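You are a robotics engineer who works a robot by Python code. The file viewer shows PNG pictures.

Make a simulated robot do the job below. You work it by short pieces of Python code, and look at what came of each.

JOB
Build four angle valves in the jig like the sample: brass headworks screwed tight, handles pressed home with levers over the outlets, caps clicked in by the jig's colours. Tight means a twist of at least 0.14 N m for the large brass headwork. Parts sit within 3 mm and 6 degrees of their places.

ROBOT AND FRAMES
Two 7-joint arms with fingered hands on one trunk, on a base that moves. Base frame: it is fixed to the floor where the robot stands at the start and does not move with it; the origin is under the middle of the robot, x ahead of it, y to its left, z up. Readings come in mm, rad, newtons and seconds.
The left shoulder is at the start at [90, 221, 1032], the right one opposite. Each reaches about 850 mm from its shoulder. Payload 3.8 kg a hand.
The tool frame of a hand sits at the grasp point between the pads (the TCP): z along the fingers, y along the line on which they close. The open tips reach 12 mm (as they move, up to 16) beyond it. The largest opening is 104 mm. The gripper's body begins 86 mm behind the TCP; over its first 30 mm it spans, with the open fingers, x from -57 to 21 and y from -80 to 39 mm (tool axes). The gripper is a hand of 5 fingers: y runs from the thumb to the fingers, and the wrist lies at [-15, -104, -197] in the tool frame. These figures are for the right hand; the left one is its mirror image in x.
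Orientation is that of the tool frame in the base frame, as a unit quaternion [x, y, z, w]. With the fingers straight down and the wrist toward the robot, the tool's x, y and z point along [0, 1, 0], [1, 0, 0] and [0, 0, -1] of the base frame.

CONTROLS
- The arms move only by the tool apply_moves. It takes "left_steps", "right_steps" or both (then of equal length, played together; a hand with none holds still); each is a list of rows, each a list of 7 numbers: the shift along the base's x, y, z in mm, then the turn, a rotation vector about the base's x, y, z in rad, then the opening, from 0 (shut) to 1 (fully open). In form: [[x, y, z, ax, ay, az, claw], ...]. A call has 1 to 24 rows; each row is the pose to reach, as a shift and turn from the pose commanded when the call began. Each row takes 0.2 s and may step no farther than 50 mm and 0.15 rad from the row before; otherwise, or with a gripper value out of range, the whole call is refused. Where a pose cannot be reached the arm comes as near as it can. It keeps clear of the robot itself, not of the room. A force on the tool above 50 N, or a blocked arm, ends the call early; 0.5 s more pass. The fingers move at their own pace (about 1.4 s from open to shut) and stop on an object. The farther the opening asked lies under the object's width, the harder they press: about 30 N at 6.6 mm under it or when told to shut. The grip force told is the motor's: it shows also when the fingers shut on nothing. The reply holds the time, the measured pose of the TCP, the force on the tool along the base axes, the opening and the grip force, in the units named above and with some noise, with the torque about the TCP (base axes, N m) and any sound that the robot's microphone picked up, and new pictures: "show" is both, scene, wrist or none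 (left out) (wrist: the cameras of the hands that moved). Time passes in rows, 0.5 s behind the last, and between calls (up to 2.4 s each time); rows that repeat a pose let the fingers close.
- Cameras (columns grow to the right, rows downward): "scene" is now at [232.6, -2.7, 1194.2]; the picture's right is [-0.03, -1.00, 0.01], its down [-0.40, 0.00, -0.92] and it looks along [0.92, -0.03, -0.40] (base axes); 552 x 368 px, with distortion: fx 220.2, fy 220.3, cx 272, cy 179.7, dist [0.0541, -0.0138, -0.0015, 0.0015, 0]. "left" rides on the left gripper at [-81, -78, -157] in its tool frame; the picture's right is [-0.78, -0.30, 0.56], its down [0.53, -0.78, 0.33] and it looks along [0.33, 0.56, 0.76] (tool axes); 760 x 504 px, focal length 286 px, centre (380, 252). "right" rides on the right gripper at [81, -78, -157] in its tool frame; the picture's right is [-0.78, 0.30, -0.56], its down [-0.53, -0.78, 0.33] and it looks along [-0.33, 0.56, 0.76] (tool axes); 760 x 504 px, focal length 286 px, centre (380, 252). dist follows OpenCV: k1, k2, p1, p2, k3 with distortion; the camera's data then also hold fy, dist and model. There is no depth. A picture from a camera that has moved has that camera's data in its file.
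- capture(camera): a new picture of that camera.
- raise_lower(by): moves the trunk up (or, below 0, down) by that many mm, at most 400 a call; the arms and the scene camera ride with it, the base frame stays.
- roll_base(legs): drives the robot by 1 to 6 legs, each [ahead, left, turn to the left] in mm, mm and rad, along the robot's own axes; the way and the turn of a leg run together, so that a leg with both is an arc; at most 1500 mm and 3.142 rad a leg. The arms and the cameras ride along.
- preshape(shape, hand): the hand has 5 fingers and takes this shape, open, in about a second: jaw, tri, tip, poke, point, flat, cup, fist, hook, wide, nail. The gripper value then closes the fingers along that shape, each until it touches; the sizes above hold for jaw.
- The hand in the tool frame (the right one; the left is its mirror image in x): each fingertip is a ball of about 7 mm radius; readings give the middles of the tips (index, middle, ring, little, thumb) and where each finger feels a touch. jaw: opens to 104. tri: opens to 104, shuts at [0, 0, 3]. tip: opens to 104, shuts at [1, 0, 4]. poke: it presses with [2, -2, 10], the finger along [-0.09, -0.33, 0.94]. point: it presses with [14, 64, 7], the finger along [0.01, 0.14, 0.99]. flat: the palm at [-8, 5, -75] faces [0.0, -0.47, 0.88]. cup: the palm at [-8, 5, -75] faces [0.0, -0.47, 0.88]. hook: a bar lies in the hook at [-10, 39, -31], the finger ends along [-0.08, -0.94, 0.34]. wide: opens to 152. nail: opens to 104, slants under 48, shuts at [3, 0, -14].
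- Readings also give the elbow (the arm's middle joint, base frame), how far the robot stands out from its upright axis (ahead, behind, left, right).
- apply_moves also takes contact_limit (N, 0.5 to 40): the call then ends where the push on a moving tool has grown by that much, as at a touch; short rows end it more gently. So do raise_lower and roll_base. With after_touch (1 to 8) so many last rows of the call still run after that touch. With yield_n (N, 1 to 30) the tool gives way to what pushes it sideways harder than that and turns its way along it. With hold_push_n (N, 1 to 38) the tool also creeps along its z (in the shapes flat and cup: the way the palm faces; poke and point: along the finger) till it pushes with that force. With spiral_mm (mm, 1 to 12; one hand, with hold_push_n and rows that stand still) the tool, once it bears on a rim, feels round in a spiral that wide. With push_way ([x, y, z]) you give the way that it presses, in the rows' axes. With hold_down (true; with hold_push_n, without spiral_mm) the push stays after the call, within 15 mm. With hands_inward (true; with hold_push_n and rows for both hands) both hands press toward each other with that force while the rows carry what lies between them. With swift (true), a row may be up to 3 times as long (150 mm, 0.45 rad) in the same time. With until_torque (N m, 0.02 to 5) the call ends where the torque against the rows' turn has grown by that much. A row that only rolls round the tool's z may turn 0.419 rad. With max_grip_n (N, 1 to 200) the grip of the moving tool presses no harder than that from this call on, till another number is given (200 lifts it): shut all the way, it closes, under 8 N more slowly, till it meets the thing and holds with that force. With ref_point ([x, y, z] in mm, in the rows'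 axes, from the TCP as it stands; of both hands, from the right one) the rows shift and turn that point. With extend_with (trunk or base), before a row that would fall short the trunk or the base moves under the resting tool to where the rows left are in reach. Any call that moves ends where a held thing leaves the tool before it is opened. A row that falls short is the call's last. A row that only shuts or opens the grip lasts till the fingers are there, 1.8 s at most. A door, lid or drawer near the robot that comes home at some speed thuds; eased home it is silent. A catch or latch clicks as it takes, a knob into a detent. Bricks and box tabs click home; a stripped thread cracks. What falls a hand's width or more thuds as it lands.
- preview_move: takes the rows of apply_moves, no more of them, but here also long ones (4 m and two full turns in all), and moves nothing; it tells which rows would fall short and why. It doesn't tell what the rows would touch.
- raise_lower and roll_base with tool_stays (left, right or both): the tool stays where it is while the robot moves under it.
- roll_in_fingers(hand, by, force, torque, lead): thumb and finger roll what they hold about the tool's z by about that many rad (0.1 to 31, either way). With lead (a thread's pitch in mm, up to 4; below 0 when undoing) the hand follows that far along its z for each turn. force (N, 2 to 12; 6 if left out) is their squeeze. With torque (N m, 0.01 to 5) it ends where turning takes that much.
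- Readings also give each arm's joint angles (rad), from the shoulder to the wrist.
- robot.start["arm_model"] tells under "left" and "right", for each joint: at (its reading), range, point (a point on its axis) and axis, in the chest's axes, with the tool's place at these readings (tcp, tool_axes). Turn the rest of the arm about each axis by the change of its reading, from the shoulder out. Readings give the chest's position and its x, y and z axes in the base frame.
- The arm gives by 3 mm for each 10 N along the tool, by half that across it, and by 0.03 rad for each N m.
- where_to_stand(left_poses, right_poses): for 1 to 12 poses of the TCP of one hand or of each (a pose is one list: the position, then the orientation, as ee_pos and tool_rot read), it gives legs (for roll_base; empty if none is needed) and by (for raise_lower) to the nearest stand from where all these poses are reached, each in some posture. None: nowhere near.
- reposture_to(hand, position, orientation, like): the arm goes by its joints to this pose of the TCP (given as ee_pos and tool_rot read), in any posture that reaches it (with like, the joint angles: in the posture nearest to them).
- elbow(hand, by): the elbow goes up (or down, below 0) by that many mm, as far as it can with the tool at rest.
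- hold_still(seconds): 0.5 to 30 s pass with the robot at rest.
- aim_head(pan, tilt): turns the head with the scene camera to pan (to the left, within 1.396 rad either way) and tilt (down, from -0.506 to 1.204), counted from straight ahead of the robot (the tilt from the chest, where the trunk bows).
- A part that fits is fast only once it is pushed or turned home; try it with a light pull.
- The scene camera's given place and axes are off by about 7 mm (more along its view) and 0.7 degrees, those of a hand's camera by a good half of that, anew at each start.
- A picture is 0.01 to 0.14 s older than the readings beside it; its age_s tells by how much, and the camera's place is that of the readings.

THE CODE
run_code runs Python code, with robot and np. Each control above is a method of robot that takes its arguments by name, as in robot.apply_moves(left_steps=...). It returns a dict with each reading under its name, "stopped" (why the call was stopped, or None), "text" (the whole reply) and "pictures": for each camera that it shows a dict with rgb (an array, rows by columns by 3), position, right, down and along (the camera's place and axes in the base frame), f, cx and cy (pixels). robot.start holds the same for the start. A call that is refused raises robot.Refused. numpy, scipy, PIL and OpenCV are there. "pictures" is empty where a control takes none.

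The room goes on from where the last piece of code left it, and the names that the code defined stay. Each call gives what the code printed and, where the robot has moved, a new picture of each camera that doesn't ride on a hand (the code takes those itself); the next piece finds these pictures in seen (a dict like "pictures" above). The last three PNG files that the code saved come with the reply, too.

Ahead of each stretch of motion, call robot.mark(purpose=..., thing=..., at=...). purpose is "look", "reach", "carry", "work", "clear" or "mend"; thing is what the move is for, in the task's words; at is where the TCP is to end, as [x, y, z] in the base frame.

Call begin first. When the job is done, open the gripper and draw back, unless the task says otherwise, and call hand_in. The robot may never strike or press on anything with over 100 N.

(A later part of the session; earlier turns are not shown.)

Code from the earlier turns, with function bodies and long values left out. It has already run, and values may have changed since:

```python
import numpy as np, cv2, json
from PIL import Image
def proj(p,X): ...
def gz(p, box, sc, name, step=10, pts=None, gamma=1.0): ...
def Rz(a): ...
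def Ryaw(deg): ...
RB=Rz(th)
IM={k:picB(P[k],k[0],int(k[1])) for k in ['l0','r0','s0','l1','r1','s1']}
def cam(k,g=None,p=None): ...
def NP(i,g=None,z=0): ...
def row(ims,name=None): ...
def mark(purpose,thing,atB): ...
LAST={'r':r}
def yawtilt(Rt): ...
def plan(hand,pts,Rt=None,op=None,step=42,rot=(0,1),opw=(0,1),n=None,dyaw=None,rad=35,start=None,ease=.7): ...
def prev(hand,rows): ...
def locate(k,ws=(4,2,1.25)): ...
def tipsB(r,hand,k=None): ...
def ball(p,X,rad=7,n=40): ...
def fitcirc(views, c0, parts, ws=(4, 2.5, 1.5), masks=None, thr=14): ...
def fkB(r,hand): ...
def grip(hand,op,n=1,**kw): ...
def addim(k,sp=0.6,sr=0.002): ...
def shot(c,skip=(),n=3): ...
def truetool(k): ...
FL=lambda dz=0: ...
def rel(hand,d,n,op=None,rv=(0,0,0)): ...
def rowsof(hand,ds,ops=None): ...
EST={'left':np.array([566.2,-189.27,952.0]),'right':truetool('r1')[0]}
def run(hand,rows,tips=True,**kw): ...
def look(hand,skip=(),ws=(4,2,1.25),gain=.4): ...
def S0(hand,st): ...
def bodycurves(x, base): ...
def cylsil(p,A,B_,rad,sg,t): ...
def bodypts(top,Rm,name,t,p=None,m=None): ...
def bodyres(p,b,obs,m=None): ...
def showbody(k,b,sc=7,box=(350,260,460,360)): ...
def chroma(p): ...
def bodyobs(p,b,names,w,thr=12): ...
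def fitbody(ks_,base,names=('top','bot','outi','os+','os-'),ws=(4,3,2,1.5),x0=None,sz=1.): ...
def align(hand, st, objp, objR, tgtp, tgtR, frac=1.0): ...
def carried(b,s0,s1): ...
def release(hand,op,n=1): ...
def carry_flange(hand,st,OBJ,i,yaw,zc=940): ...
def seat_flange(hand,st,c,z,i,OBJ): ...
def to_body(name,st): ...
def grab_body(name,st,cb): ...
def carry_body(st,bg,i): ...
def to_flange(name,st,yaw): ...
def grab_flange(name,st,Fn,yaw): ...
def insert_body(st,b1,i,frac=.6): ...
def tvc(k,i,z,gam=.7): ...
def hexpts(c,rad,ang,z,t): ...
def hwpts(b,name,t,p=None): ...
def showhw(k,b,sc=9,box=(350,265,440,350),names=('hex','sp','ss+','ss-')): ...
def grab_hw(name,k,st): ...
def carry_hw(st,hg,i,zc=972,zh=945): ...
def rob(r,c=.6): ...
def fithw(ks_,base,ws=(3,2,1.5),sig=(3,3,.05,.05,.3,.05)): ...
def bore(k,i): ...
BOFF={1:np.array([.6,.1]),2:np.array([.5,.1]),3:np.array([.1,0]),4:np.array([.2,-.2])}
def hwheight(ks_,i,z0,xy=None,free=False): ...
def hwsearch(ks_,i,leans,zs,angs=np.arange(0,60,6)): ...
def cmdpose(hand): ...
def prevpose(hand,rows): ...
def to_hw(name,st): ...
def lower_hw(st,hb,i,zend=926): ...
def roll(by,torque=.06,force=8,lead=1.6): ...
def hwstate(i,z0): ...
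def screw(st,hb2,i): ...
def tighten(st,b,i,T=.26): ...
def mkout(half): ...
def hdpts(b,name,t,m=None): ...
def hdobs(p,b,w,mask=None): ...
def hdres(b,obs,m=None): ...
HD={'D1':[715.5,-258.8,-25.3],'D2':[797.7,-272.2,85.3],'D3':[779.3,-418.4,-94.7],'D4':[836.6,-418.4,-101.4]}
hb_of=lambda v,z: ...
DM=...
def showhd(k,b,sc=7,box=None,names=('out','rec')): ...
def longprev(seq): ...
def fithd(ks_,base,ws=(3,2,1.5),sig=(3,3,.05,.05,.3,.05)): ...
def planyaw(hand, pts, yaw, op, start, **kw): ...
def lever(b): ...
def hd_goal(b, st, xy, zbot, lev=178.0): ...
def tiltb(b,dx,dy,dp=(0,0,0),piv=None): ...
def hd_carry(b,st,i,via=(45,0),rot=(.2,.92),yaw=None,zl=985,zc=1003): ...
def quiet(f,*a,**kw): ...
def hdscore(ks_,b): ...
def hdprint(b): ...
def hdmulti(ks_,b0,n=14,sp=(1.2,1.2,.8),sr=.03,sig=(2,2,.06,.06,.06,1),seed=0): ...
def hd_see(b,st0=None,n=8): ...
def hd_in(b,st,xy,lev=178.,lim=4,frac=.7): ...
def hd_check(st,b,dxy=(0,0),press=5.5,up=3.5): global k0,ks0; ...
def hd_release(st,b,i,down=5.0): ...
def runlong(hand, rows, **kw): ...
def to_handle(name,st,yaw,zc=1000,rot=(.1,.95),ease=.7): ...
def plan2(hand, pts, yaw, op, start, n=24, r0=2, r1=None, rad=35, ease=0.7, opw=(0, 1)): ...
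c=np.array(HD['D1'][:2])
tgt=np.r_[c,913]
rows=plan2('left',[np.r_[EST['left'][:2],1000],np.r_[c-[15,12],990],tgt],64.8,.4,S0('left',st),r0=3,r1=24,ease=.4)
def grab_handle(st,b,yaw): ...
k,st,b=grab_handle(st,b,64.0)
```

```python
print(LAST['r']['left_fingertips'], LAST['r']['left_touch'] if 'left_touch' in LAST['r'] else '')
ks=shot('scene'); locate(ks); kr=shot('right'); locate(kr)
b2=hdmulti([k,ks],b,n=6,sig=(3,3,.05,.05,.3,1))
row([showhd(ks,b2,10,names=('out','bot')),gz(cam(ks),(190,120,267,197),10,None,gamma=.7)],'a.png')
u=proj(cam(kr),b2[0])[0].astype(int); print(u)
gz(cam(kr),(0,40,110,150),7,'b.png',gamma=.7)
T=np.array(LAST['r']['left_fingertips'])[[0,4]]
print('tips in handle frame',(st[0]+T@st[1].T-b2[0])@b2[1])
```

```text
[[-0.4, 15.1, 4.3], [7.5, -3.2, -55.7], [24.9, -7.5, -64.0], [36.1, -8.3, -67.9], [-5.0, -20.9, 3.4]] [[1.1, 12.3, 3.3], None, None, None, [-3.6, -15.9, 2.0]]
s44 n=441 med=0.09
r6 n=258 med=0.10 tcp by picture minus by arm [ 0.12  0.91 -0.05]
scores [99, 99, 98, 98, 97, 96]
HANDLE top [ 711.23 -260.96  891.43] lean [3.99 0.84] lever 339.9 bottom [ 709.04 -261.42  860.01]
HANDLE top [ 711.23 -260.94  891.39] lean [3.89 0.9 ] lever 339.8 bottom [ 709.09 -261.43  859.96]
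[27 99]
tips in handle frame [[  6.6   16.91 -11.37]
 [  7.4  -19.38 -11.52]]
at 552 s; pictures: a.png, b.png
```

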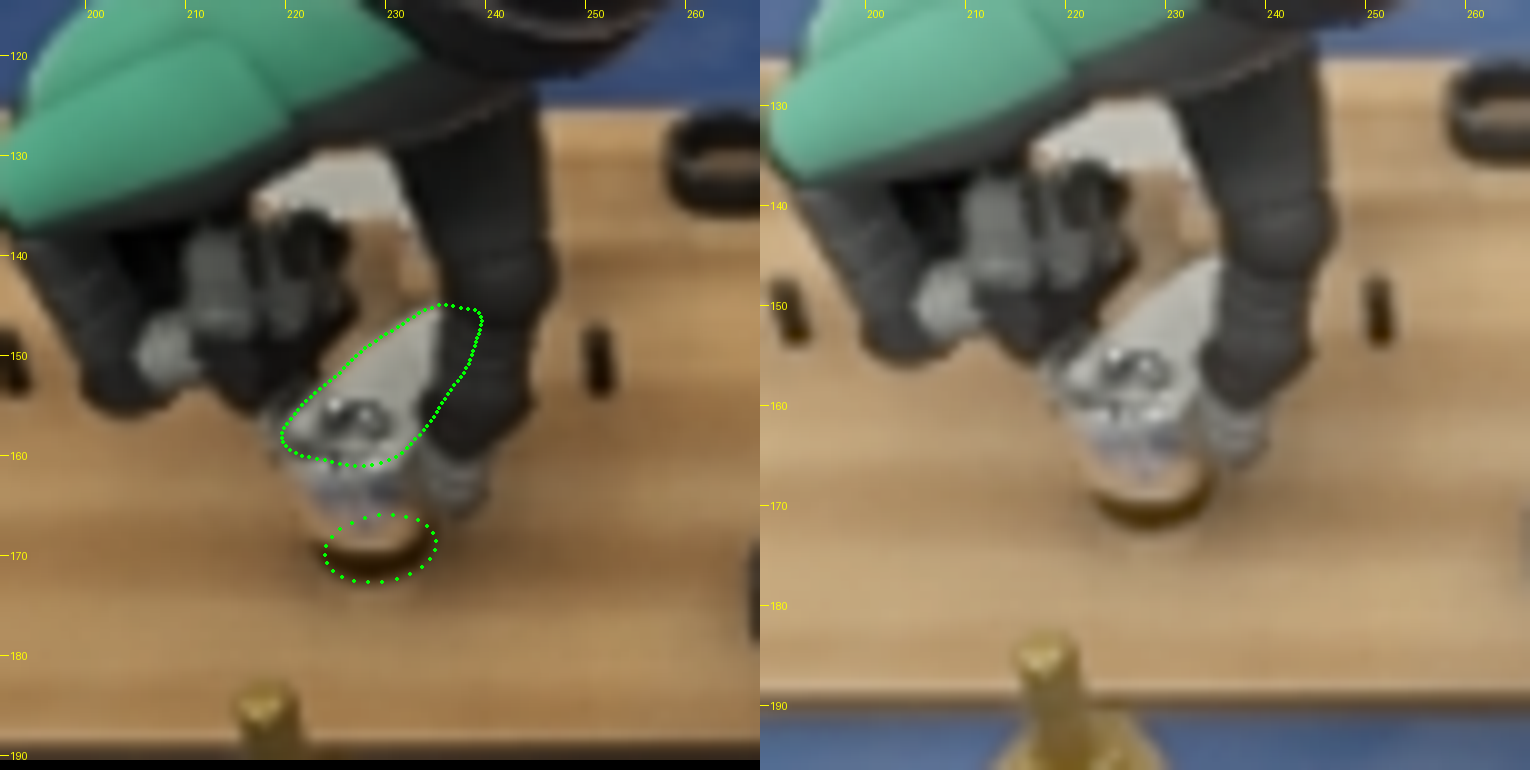

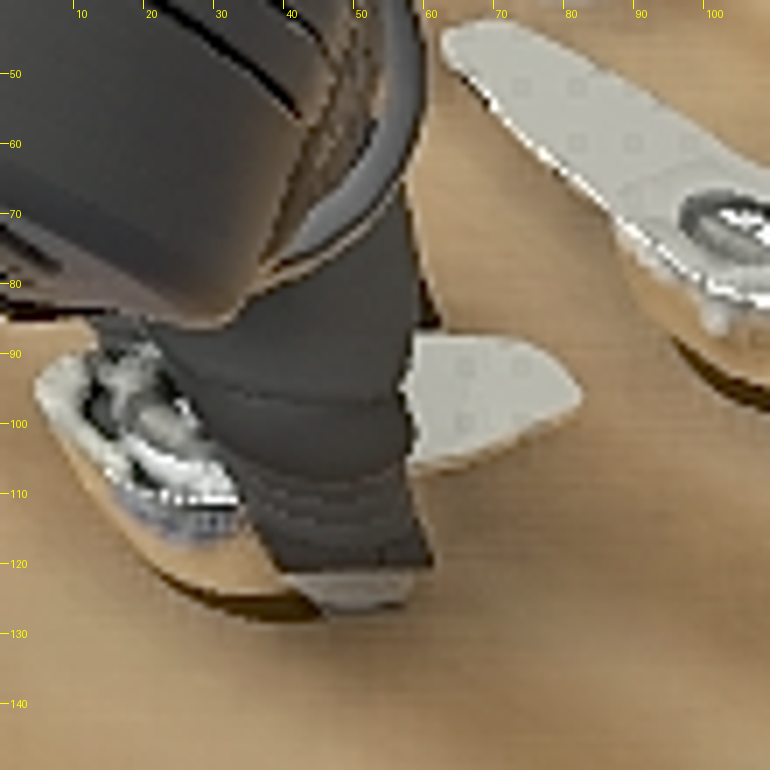

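```python
tgt=np.r_[b2[0][:2]+b2[1][:2,0]*.5,884.7]; mark('mend','handle',tgt)
d=tgt-st[0]; rv=np.array([0,0,np.radians(5)])
r=run('left',rowsof('left',[[0,0,0],[0,0,0],np.r_[d*.5,rv*.5],np.r_[d,rv]],[.35]*4))
k,st=look('left'); b=hdmulti([k],hb_of([*b2[0][:2],339],DM['zt']),n=8,sp=(1.5,1.5,0),sr=0,sig=(3,3,.002,.002,.3,.05)); print('in tool',st[1].T@(b[0]-st[0])); showhd(k,b).save('b.png')
```

```text
left t=553.8 stop=None pos [ 711.99 -260.37  885.11] read [ 711.17 -260.99  885.3 ] yaw 69.2 tilt [-0.37 -0.28] F [-0.3   0.87  0.2 ] T [-0.03  0.    0.  ] w 38.1 g 0.0
   tips [[-0.5, 26.3, 3.5], [9.4, -4.5, -49.3], [23.9, -7.2, -55.3], [37.7, -8.5, -62.6], [-0.2, -25.8, 2.4]] q [2.293, 0.283, -1.967, 1.552, 1.562, -1.798, 2.351]
   > left joints allow a turn about the tool's z of: [4.712, -1.222]
   fk [ 711.05 -259.13  884.78] expected [ 711.72 -260.46  885.02]
l90 n=136 med=0.12 tcp by picture minus by arm [-0.16 -0.97 -0.09]
   true [ 711.83 -261.33  885.02] yaw 69.2 tilt [-0.33 -0.37] dev [ 0.11 -0.87  0.  ]
scores [55, 55, 55, 55, 55, 43]
HANDLE top [ 712.37 -261.17  890.54] lean [0.04 0.02] lever 341.5 bottom [ 712.35 -261.19  859.04]
HANDLE top [ 712.37 -261.17  890.54] lean [0.04 0.02] lever 341.5 bottom [ 712.35 -261.19  859.04]
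in tool [-0.43  0.29 -5.52]
at 554 s; pictures: scene, b.png
```

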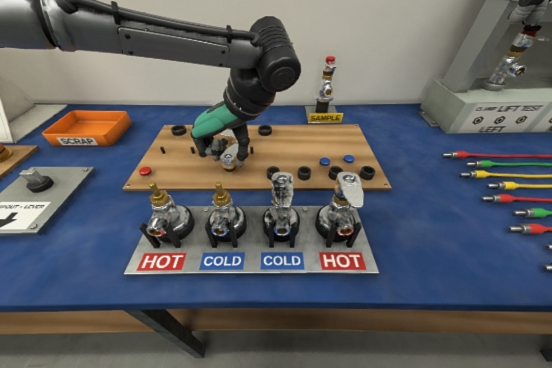

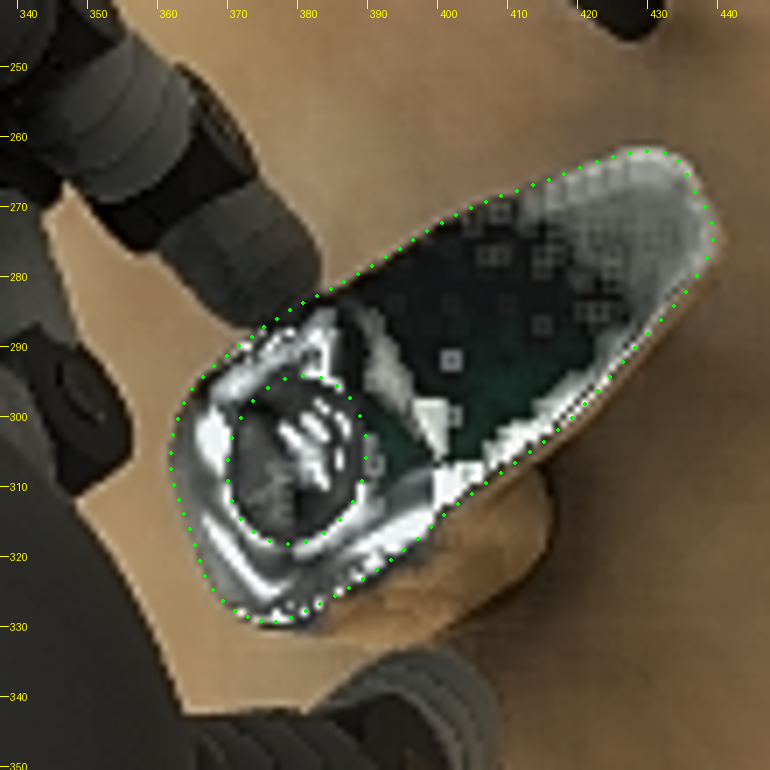

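```python
d=np.r_[b[1][:2,0]*1.2,-.3]; rv=[0,0,np.radians(2.2)]; mark('reach','handle',st[0]+d)
r=run('left',rowsof('left',[np.r_[d,rv]]*4,[.35,0,0,0]),max_grip_n=22)
k,st=look('left'); b=hdmulti([k],b,n=6,sp=(1.5,1.5,0),sr=0,sig=(3,3,.02,.02,.3,.05)); print('in tool',st[1].T@(b[0]-st[0])); showhd(k,b).save('b.png')
```

```text
left t=555.5 stop=None pos [ 711.66 -261.5   884.49] read [ 711.38 -261.29  885.  ] yaw 71.2 tilt [-0.34 -0.35] F [0.37 0.39 1.1 ] T [ 0.01 -0.03  0.03] w 23.5 g 9.7
   tips [[-2.6, 18.9, 4.0], [9.1, -4.4, -52.6], [23.6, -7.8, -60.4], [35.5, -7.2, -65.4], [0.2, -18.5, 1.9]] q [2.283, 0.272, -1.963, 1.531, 1.573, -1.812, 2.375]
   > left_mean force: [-0.21, 0.03, 0.09]
   > left_touch: [[-2.4, 15.4, 3.8], -, -, -, [-1.9, -14.0, 2.5]]
   > right_mean force: [-0.17, -0.34, 0.0]
   > left joints allow a turn about the tool's z of: [4.712, -1.222]
   fk [ 711.26 -261.03  884.65] expected [ 712.9  -261.19  884.72]
l91 n=139 med=0.12 tcp by picture minus by arm [ 1.07 -0.17 -0.05]
   true [ 712.73 -261.67  884.44] yaw 71.1 tilt [-0.45 -0.37] dev [-0.17 -0.49 -0.28]
scores [60, 58, 34, 28, 23, 19]
HANDLE top [ 715.54 -261.6   890.54] lean [2.66 0.85] lever 339.2 bottom [ 714.07 -262.07  859.08]
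HANDLE top [ 715.52 -261.58  890.54] lean [2.41 0.82] lever 339.1 bottom [ 714.19 -262.03  859.07]
in tool [-2.6   0.92 -6.12]
at 555 s; pictures: scene, b.png
```

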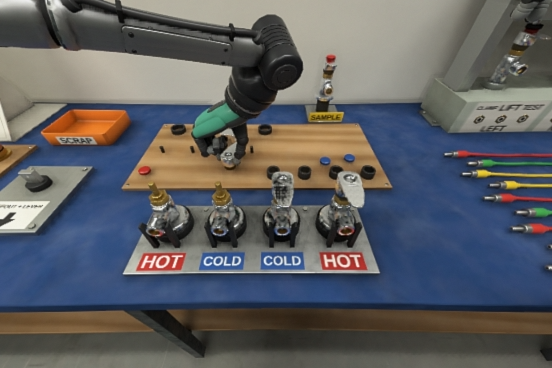

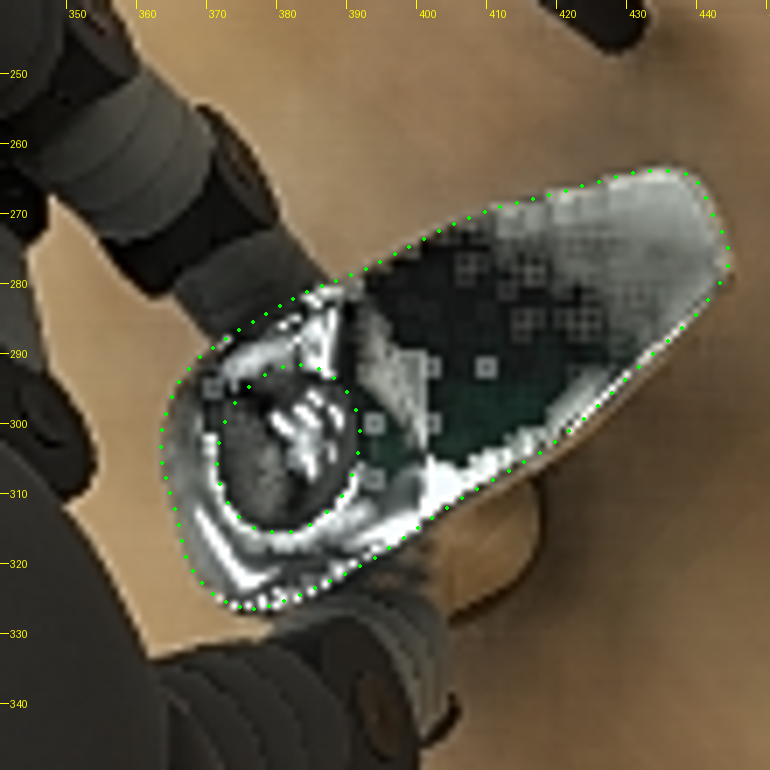

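```python
def hd_carry(b,st,i,via=(45,0),zl=985,zc=1003,n=24,r0=3,r1=None,grip=18):
    pg,Rg=hd_goal(b,st,NP(i)[:2]+BOFF[i],964.5); yw=yawtilt(Rg)[0]
    rows=plan2('left',[np.r_[EST['left'][:2],zl],np.r_[pg[:2]+via,zc],pg],yw,0.,S0('left',st),n=n,r0=r0,r1=r1,rad=45,ease=.5)
    assert 'every row' in prev('left',rows)
    mark('carry','handle',pg); r=run('left',rows,max_grip_n=grip)
    k,s=look('left',gain=.6); ks=shot('scene'); locate(ks)
    b2=hdmulti([k,ks],carried(b,st,s),sp=(1.5,1.2,.8),sr=.05); print('in tool',s[1].T@(b2[0]-s[0]))
    row([showhd(k,b2,6,names=('out','rec','bot')),showhd(ks,b2,8,names=('out','rec','bot'))],'a.png')
    h=hwheight([k,ks],i,923.4,free=True); print('off',h[0][:2]-NP(i)[:2])
    u=proj(cam(ks),h[0])[0].astype(int); nm=('hex','hexb','col')
    row([showhw(k,h,8,(385,280,475,370),names=nm),showhw(ks,h,10,(u[0]-36,u[1]-30,u[0]+36,u[1]+42),names=nm)],'b.png')
    return k,ks,s,b2,h
b=(b[0],Rz(np.radians(lever(b))))
k,ks,st,b,h=hd_carry(b,st,2,via=(40,5))
```

```text
preview: 24 every row is in reach
left fingertips at the last pose, as now bent (base frame): [[640.0, -60.0, 987.0], [642.0, -35.0, 1043.0], [655.0, -26.0, 1051.0], [666.0, -22.0, 1056.0], [628.0, -24.0, 988.0]]
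left t=560.8 stop=None pos [ 571.06 -277.35  989.57] read [ 572.67 -276.56  990.  ] yaw -89.8 tilt [-0.19 -0.25] F [ 0.17  0.15 -1.4 ] T [0. 0. 0.] w 22.6 g 17.8
   tips [[0.0, 17.8, 3.5], [8.6, -2.7, -58.6], [25.4, -3.8, -66.0], [37.3, -4.6, -69.8], [0.0, -19.1, 2.8]] q [2.173, 0.963, -1.489, 2.005, 2.187, -1.223, -0.483]
   > left_touch: [[-0.9, 14.1, 3.3], -, -, -, [-2.7, -14.0, 2.2]]
   > left joints allow a turn about the tool's z of: [2.443, -3.84]
   fk [ 573.51 -275.63  988.91] expected [ 573.07 -276.7   989.9 ]
l92 n=221 med=0.08 tcp by picture minus by arm [-0.04  0.88 -0.55]
   true [ 571.02 -276.48  989.02] yaw -89.8 tilt [-0.   -0.21] dev [-2.05  0.22 -0.88]
s45 n=435 med=0.10
scores [114, 114, 114, 114, 113, 113]
HANDLE top [ 568.8  -276.88  995.15] lean [-1.64 -1.27] lever 181.0 bottom [ 569.7  -276.18  963.67]
HANDLE top [ 568.78 -276.87  995.16] lean [-1.7 -1.3] lever 181.0 bottom [ 569.71 -276.16  963.68]
in tool [-2.22  0.41 -6.13]
headwork [ 570.04 -278.01  922.43] lean [-0.1  -0.16] turn 9.4 thread end [ 570.05 -277.98  911.43] med 0.45
  gap -1.94
off [ 0.1  -0.24]
at 561 s; pictures: scene, a.png, b.png
```

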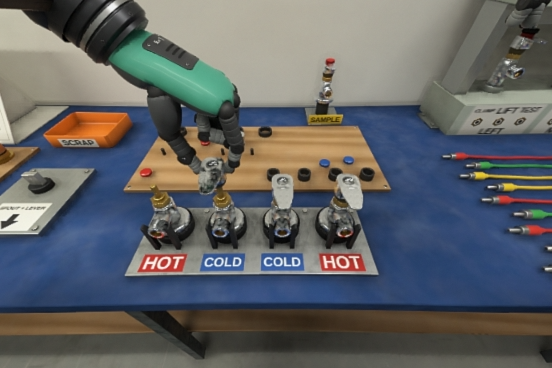

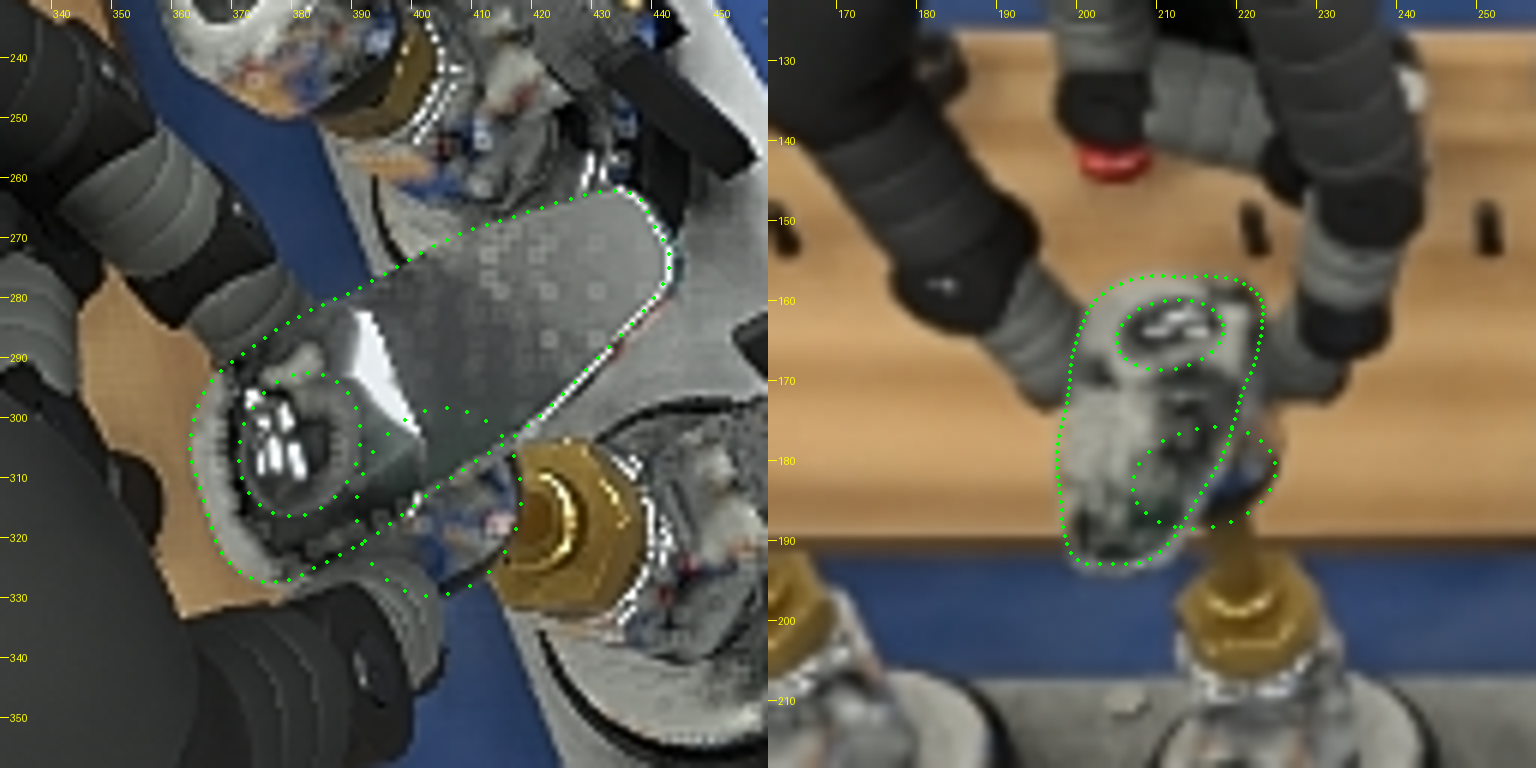

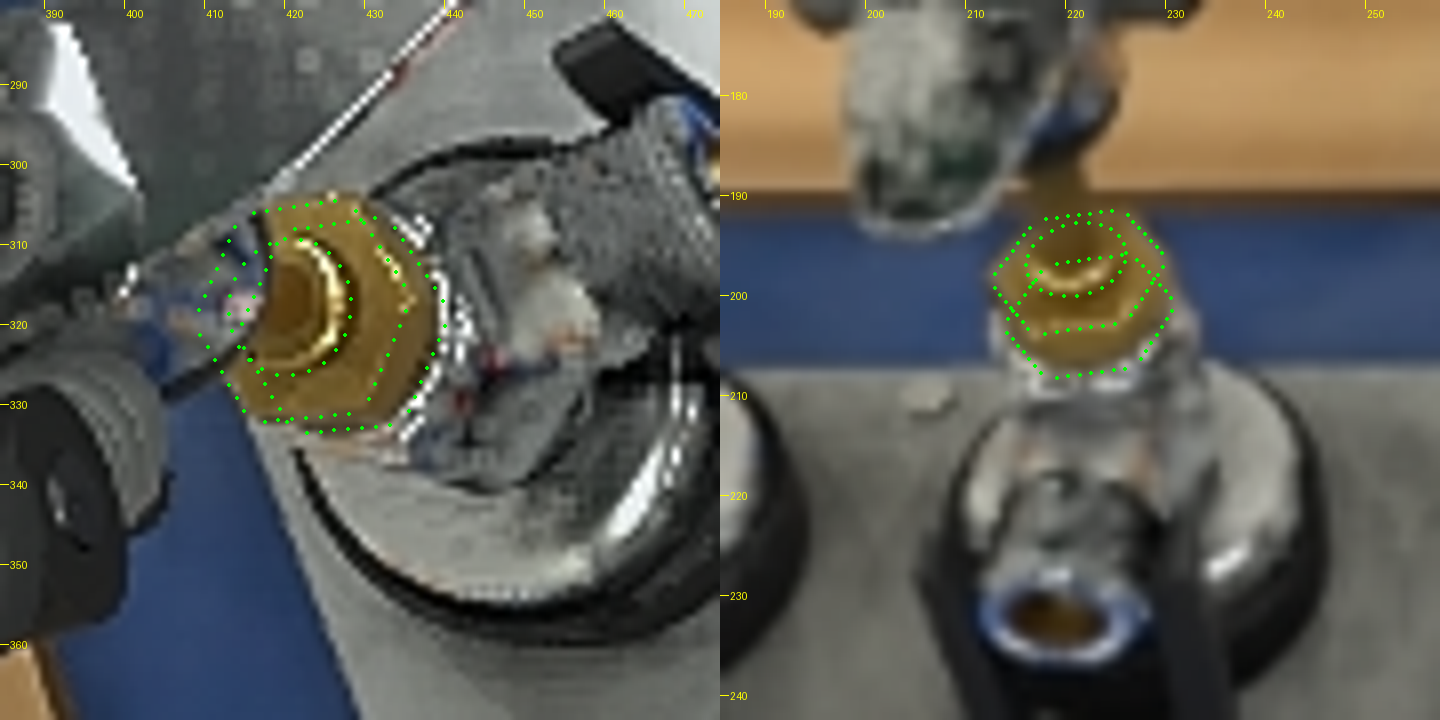

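```python
k,ks,st,b=hd_in(b,st,np.array([569.7,-277.7]))
```

```text
shift [ 0.51 -1.22 -1.53] turn [-0.86  1.17 -2.97]
left t=563.4 stop=stopped in row 9 (left hand): the force on the tool changed by as much as was asked; the commanded pose now lies on the row's line, as far along as the tool got pos [ 572.67 -277.77  960.95] read [ 573.53 -277.65  959.8 ] yaw -92.6 tilt [-1.13 -1.14] F [-0.36 -1.69  0.4 ] T [-0.   -0.01  0.  ] w 20.5 g 26.0
   > left_touch: [[-0.8, 13.5, 4.2], -, -, -, [-1.3, -12.8, 2.1]]
   > left joints allow a turn about the tool's z of: [2.443, -3.84]
   > stopped in row 9 (left hand): the force on the tool changed by as much as was asked; the commanded pose now lies on the row's line, as far along as the tool got
   fk [ 574.66 -276.17  961.13] expected [ 572.35 -277.79  960.98]
l93 n=186 med=0.06 tcp by picture minus by arm [ 0.19  0.92 -0.55]
   true [ 572.86 -276.85  960.4 ] yaw -92.7 tilt [-1.16 -1.17] dev [ 0.51  0.94 -0.58]
s46 n=422 med=0.10
scores [109, 109, 108, 108, 103, 71]
HANDLE top [ 570.15 -277.45  967.03] lean [-0.67 -0.98] lever 178.0 bottom [ 570.51 -276.91  935.54]
HANDLE top [ 570.14 -277.45  967.04] lean [-0.7  -0.98] lever 178.0 bottom [ 570.53 -276.91  935.55]
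in tool [-2.81  0.87 -6.55]
at 564 s; pictures: scene, a.png
```

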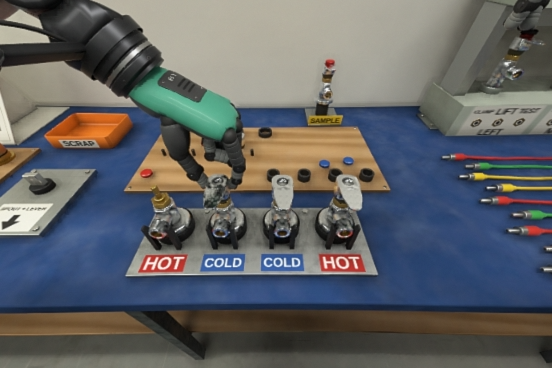

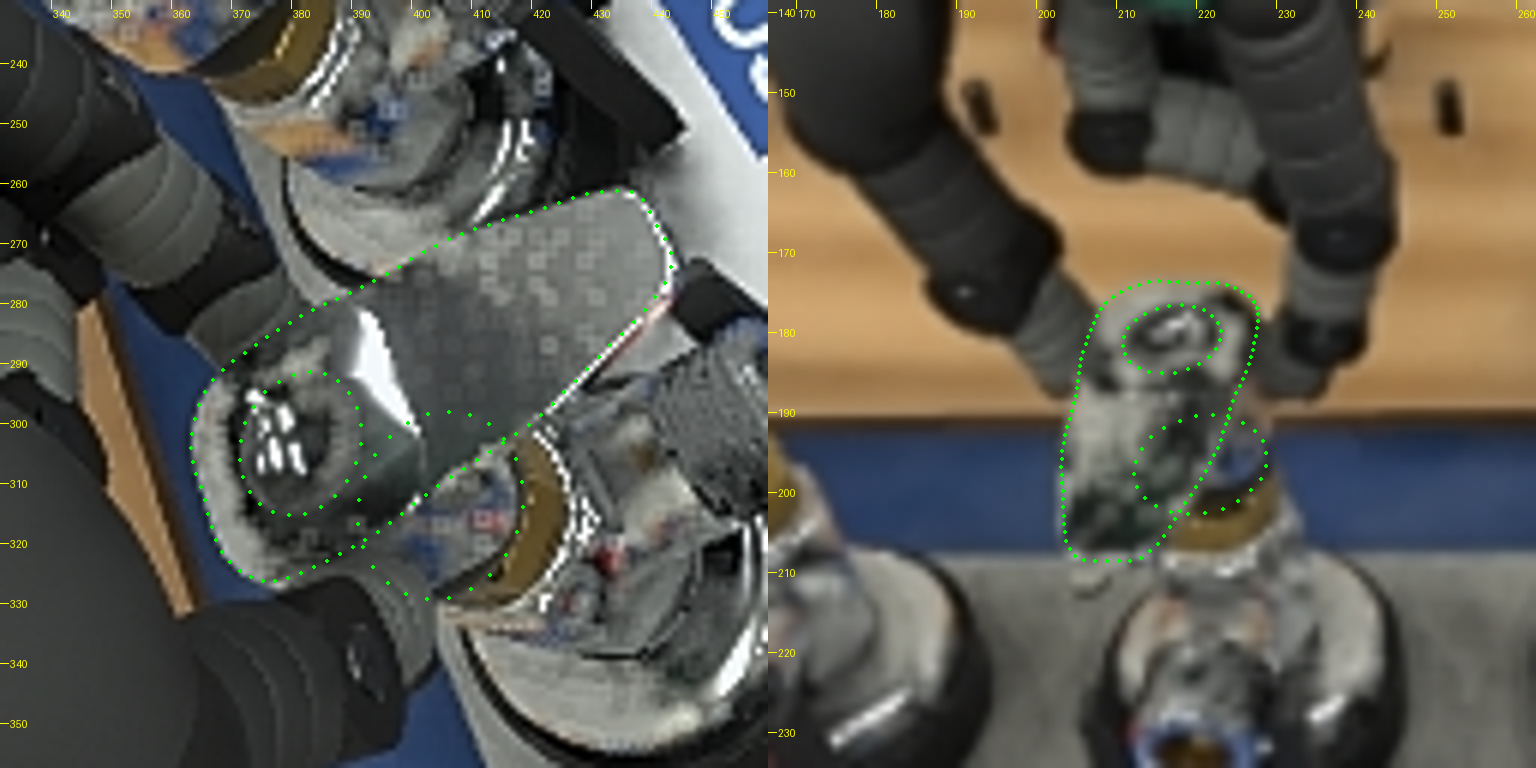

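```python
k,ks,st,b=hd_check(st,b,(-.2,-.3),press=8.5,up=2.3)
```

```text
left t=565.4 stop=None pos [ 571.86 -278.07  961.02] read [ 574.03 -277.21  960.  ] yaw -92.6 tilt [-1.23 -1.2 ] F [ 0.33 -0.78 -3.7 ] T [-0.05 -0.02  0.01] w 20.2 g 25.8
   > left_mean force: [-0.04, -0.4, -3.16]
   > left_touch: [[-0.7, 13.9, 3.1], -, -, -, [-1.0, -12.7, 2.2]]
   > right_mean force: [0.24, 0.01, 0.03]
   > left joints allow a turn about the tool's z of: [2.443, -3.84]
   > heard: snap
   fk [ 573.77 -276.87  961.11] expected [ 572.35 -277.72  963.05]
l94 n=185 med=0.08 tcp by picture minus by arm [ 0.52  0.65 -0.03]
   true [ 572.39 -277.42  961.  ] yaw -92.7 tilt [-1.17 -1.18] dev [ 0.03  0.3  -2.05]
s47 n=427 med=0.11
scores [118, 116, 114, 61]
HANDLE top [ 569.11 -277.96  967.73] lean [-0.49 -0.72] lever 177.5 bottom [ 569.38 -277.56  936.23]
HANDLE top [ 569.11 -277.94  967.74] lean [-0.53 -0.85] lever 177.6 bottom [ 569.4  -277.47  936.24]
in tool [-3.37  0.83 -6.65]
at 565 s; pictures: scene, a.png, b.png
```

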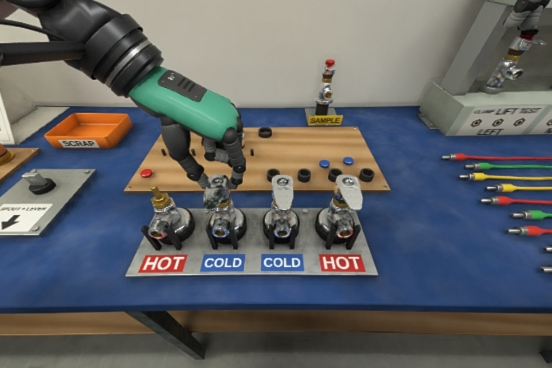

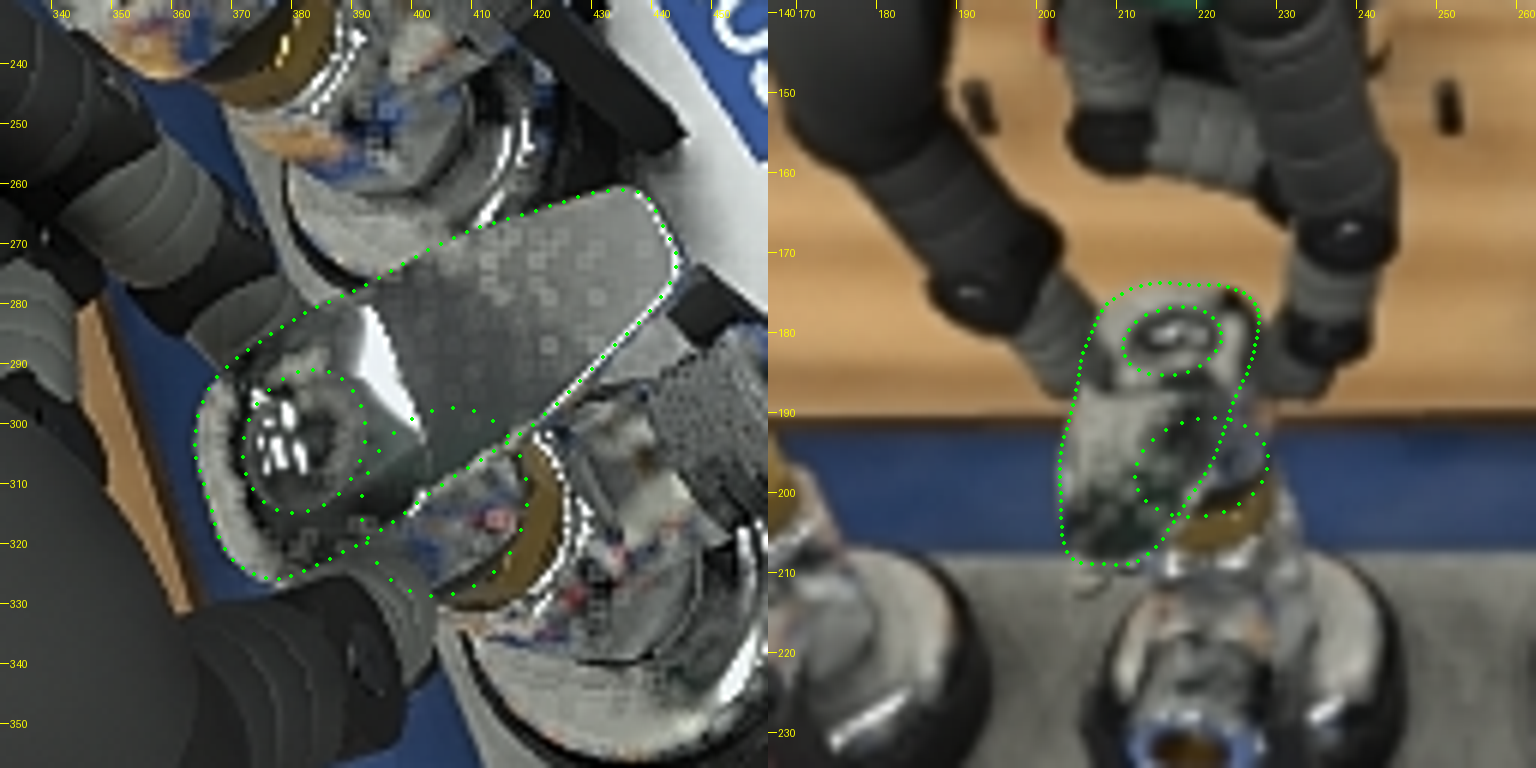

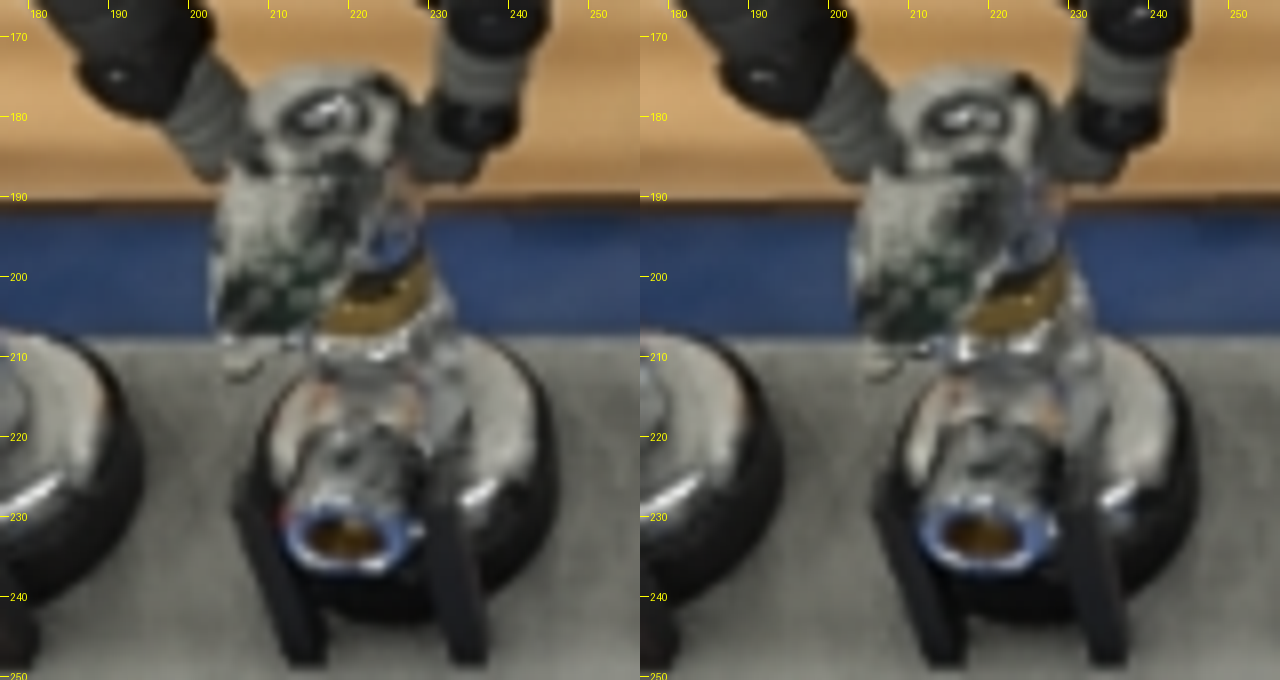

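```python
r=hd_release(st,b,2,down=3.6)
k,ks,st,b=hd_see((b[0]+[.7,.2,-2],b[1]),n=6)
import shutil; shutil.copy('a.png','c.png')
assert np.linalg.norm(b[0][:2]-NP(2)[:2])<2.5
c=np.array(HD['D2'][:2]); tgt=np.r_[c,913]
rows=plan2('left',[np.r_[EST['left'][:2],1000],np.r_[c-[20,0],985],tgt],-4.8,.4,S0('left',st),n=16,r0=3,r1=15,ease=.6)
print(np.round([np.r_[RB.T@np.array(x[:3])+EST['left'],np.degrees(x[5])] for x in rows],0))
assert 'every row' in prev('left',rows)
mark('reach','handle',tgt)
r=run('left',rows,tips=False)
k,st=look('left',gain=.6)
b=hdmulti([k],hb_of(HD['D2'],DM['zt']),n=6,sp=(1.5,1.5,0),sr=0,sig=(3,3,.002,.002,.3,.05)); showhd(k,b).save('a.png')
Image.fromarray(IM[k]['rgb']).save('b.png')
```

```text
recentre [0.86 0.19]
left t=567.7 stop=None pos [ 573.13 -277.35  958.68] read [ 574.94 -276.28  957.2 ] yaw -92.6 tilt [-1.22 -1.1 ] F [-0.85  0.56 -0.4 ] T [0.01 0.01 0.  ] w 42.2 g 0.1
   > left_mean force: [-0.19, -0.17, 0.07]
   > right_mean force: [0.24, 0.09, 0.15]
   > left joints allow a turn about the tool's z of: [2.443, -3.84]
   fk [ 575.1  -275.83  958.55] expected [ 573.23 -277.41  958.63]
l95 n=189 med=0.07 tcp by picture minus by arm [ 0.21  0.8  -0.4 ]
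   true [ 573.34 -276.55  958.29] yaw -92.7 tilt [-1.16 -1.13] dev [ 0.11  0.86 -0.34]
s48 n=426 med=0.10
scores [126, 125, 125, 125, 124, 60]
HANDLE top [ 570.05 -277.23  965.72] lean [ 0.1  -0.42] lever 177.9 bottom [ 570.   -276.99  934.22]
HANDLE top [ 570.04 -277.22  965.73] lean [ 0.08 -0.49] lever 177.9 bottom [ 570.   -276.95  934.23]
in tool [-3.39  0.99 -7.35]
[[ 573. -277.  968.    0.]
 [ 573. -277.  981.    0.]
 [ 582. -277.  994.    0.]
 [ 601. -276.  998.    4.]
 [ 622. -276.  996.   12.]
 [ 645. -275.  995.   20.]
 [ 669. -275.  993.   28.]
 [ 693. -274.  991.   36.]
 [ 717. -273.  989.   44.]
 [ 741. -273.  988.   52.]
 [ 763. -272.  982.   60.]
 [ 779. -272.  968.   68.]
 [ 787. -272.  951.   76.]
 [ 791. -272.  935.   84.]
 [ 795. -272.  922.   88.]
 [ 797. -272.  913.   88.]]
preview: 16 every row is in reach
left fingertips at the last pose, as now bent (base frame): [[869.0, 53.0, 909.0], [836.0, 53.0, 960.0], [828.0, 67.0, 969.0], [824.0, 78.0, 975.0], [815.0, 37.0, 910.0]]
left t=571.3 stop=None pos [ 797.06 -272.01  916.36] read [ 797.56 -272.12  914.8 ] yaw -5.2 tilt [-0.16 -0.24] F [0.71 0.15 1.1 ] T [ 0.01  0.03 -0.02] w 42.2 g 0.0
   > left joints allow a turn about the tool's z of: [1.745, -1.745]
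   fk [ 798.37 -270.6   913.97] expected [ 797.12 -271.95  913.  ]
l96 n=63 med=0.06 tcp by picture minus by arm [-0.02 -0.45 -0.87]
   true [ 797.04 -272.45  915.49] yaw -5.1 tilt [-0.21 -0.37] dev [-0.08 -0.5   2.49]
scores [62, 62, 62, 62, 62, 20]
HANDLE top [ 797.02 -271.8   890.54] lean [-0.  0.] lever 85.5 bottom [ 797.02 -271.8   859.04]
HANDLE top [ 797.02 -271.8   890.54] lean [-0.    0.01] lever 85.5 bottom [ 797.02 -271.8   859.04]
at 571 s; pictures: scene, c.png, a.png, b.png
```

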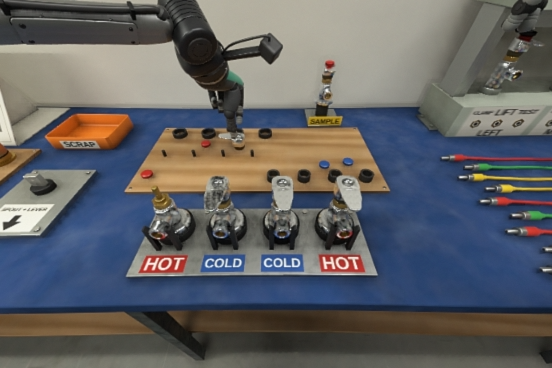

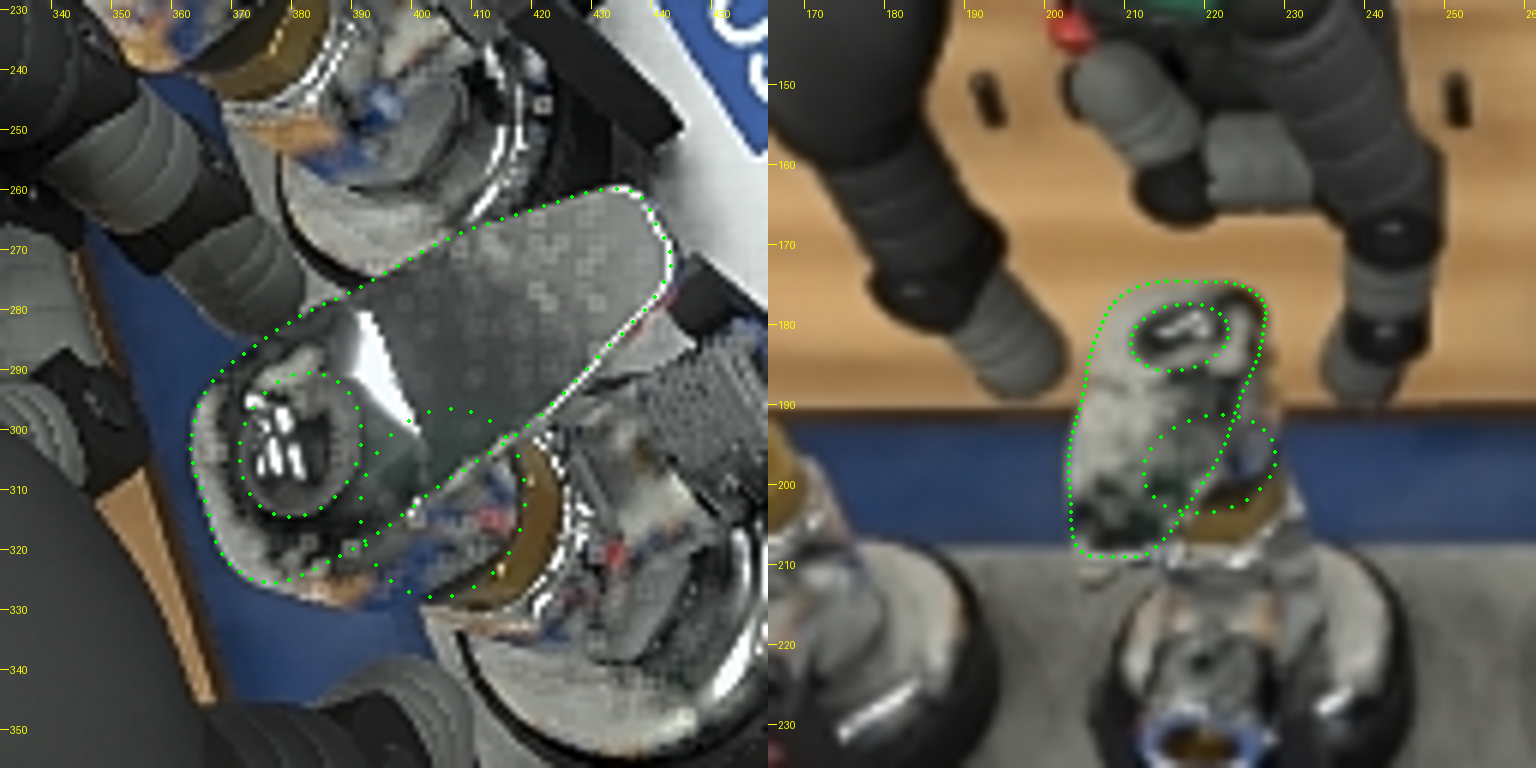

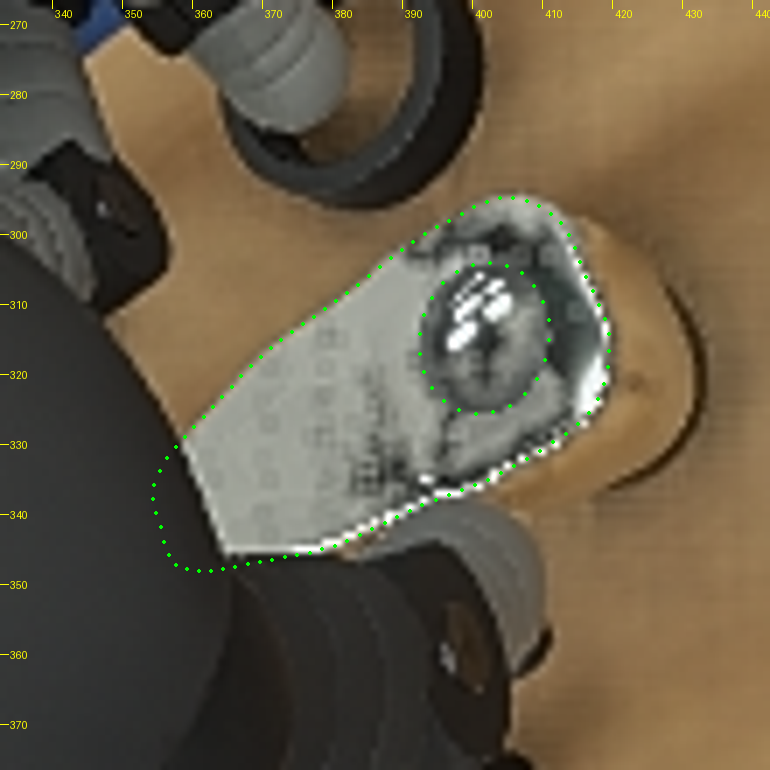

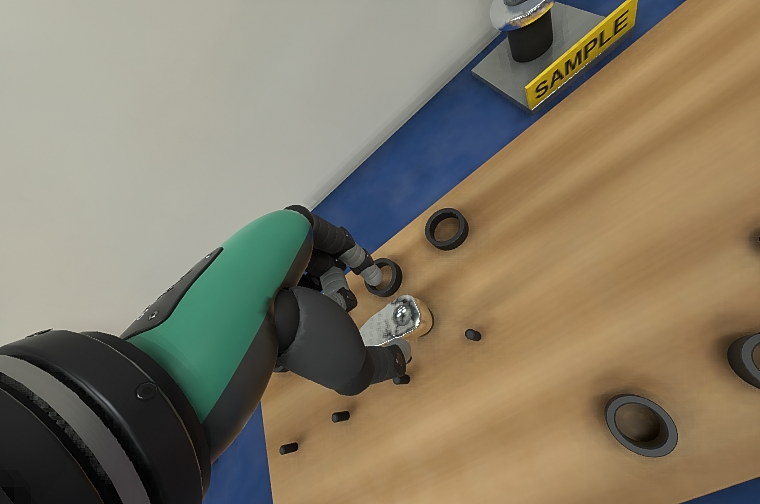

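```python
def grab_handle(st,b,yaw,off=0.):
    tgt=np.r_[b[0][:2]+Ryaw(yaw)[:2,1]*.1+b[1][:2,0]*off,884.3]; mark('reach','handle',tgt)
    rows=plan('left',[tgt],yaw,start=S0('left',st),step=13); rows+=[rows[-1][:6]+[0.0]]*4
    r=run('left',rows,max_grip_n=18)
    k,st=look('left'); b=hdmulti([k],b,n=6,sp=(1.5,1.5,0),sr=0,sig=(3,3,.02,.02,.3,.05)); print('in tool',st[1].T@(b[0]-st[0])); showhd(k,b).save('b.png')
    return k,st,b
k,st,b=grab_handle(st,b,-4.5,0.)
```

```text
left t=574.6 stop=None pos [ 798.72 -272.66  883.03] read [ 798.28 -271.65  883.3 ] yaw -4.2 tilt [-0.08  0.18] F [-0.65 -0.82  0.  ] T [0.03 0.01 0.01] w 19.3 g 18.5
   tips [[-0.3, 15.9, 3.7], [7.6, -4.2, -57.0], [24.4, -6.7, -63.5], [35.1, -6.8, -69.0], [-1.3, -21.3, 3.7]] q [2.224, 0.532, -1.957, 1.576, 1.325, -1.035, 1.096]
   > left_mean force: [-0.24, 0.1, 0.34]
   > left_touch: [[-1.3, 12.8, 4.1], -, -, -, [0.1, -16.4, 3.4]]
   > right_mean force: [0.04, -0.09, -0.03]
   > left joints allow a turn about the tool's z of: [1.745, -1.745]
   fk [ 799.37 -271.92  882.24] expected [ 797.12 -271.81  884.3 ]
l97 n=44 med=0.13 tcp by picture minus by arm [ 0.25 -0.26 -0.74]
   true [ 798.97 -272.92  882.29] yaw -4.0 tilt [-0.08  0.49] dev [ 1.85 -1.11 -2.01]
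scores [43, 41, 38, 32, 27, 16]
HANDLE top [ 797.4  -272.36  890.54] lean [-0.38 -1.77] lever 77.5 bottom [ 797.61 -271.39  859.06]
HANDLE top [ 797.4  -272.3   890.54] lean [-0.74 -2.12] lever 78.9 bottom [ 797.81 -271.13  859.07]
in tool [ 0.51 -1.62 -8.25]
at 575 s; pictures: scene, b.png
```

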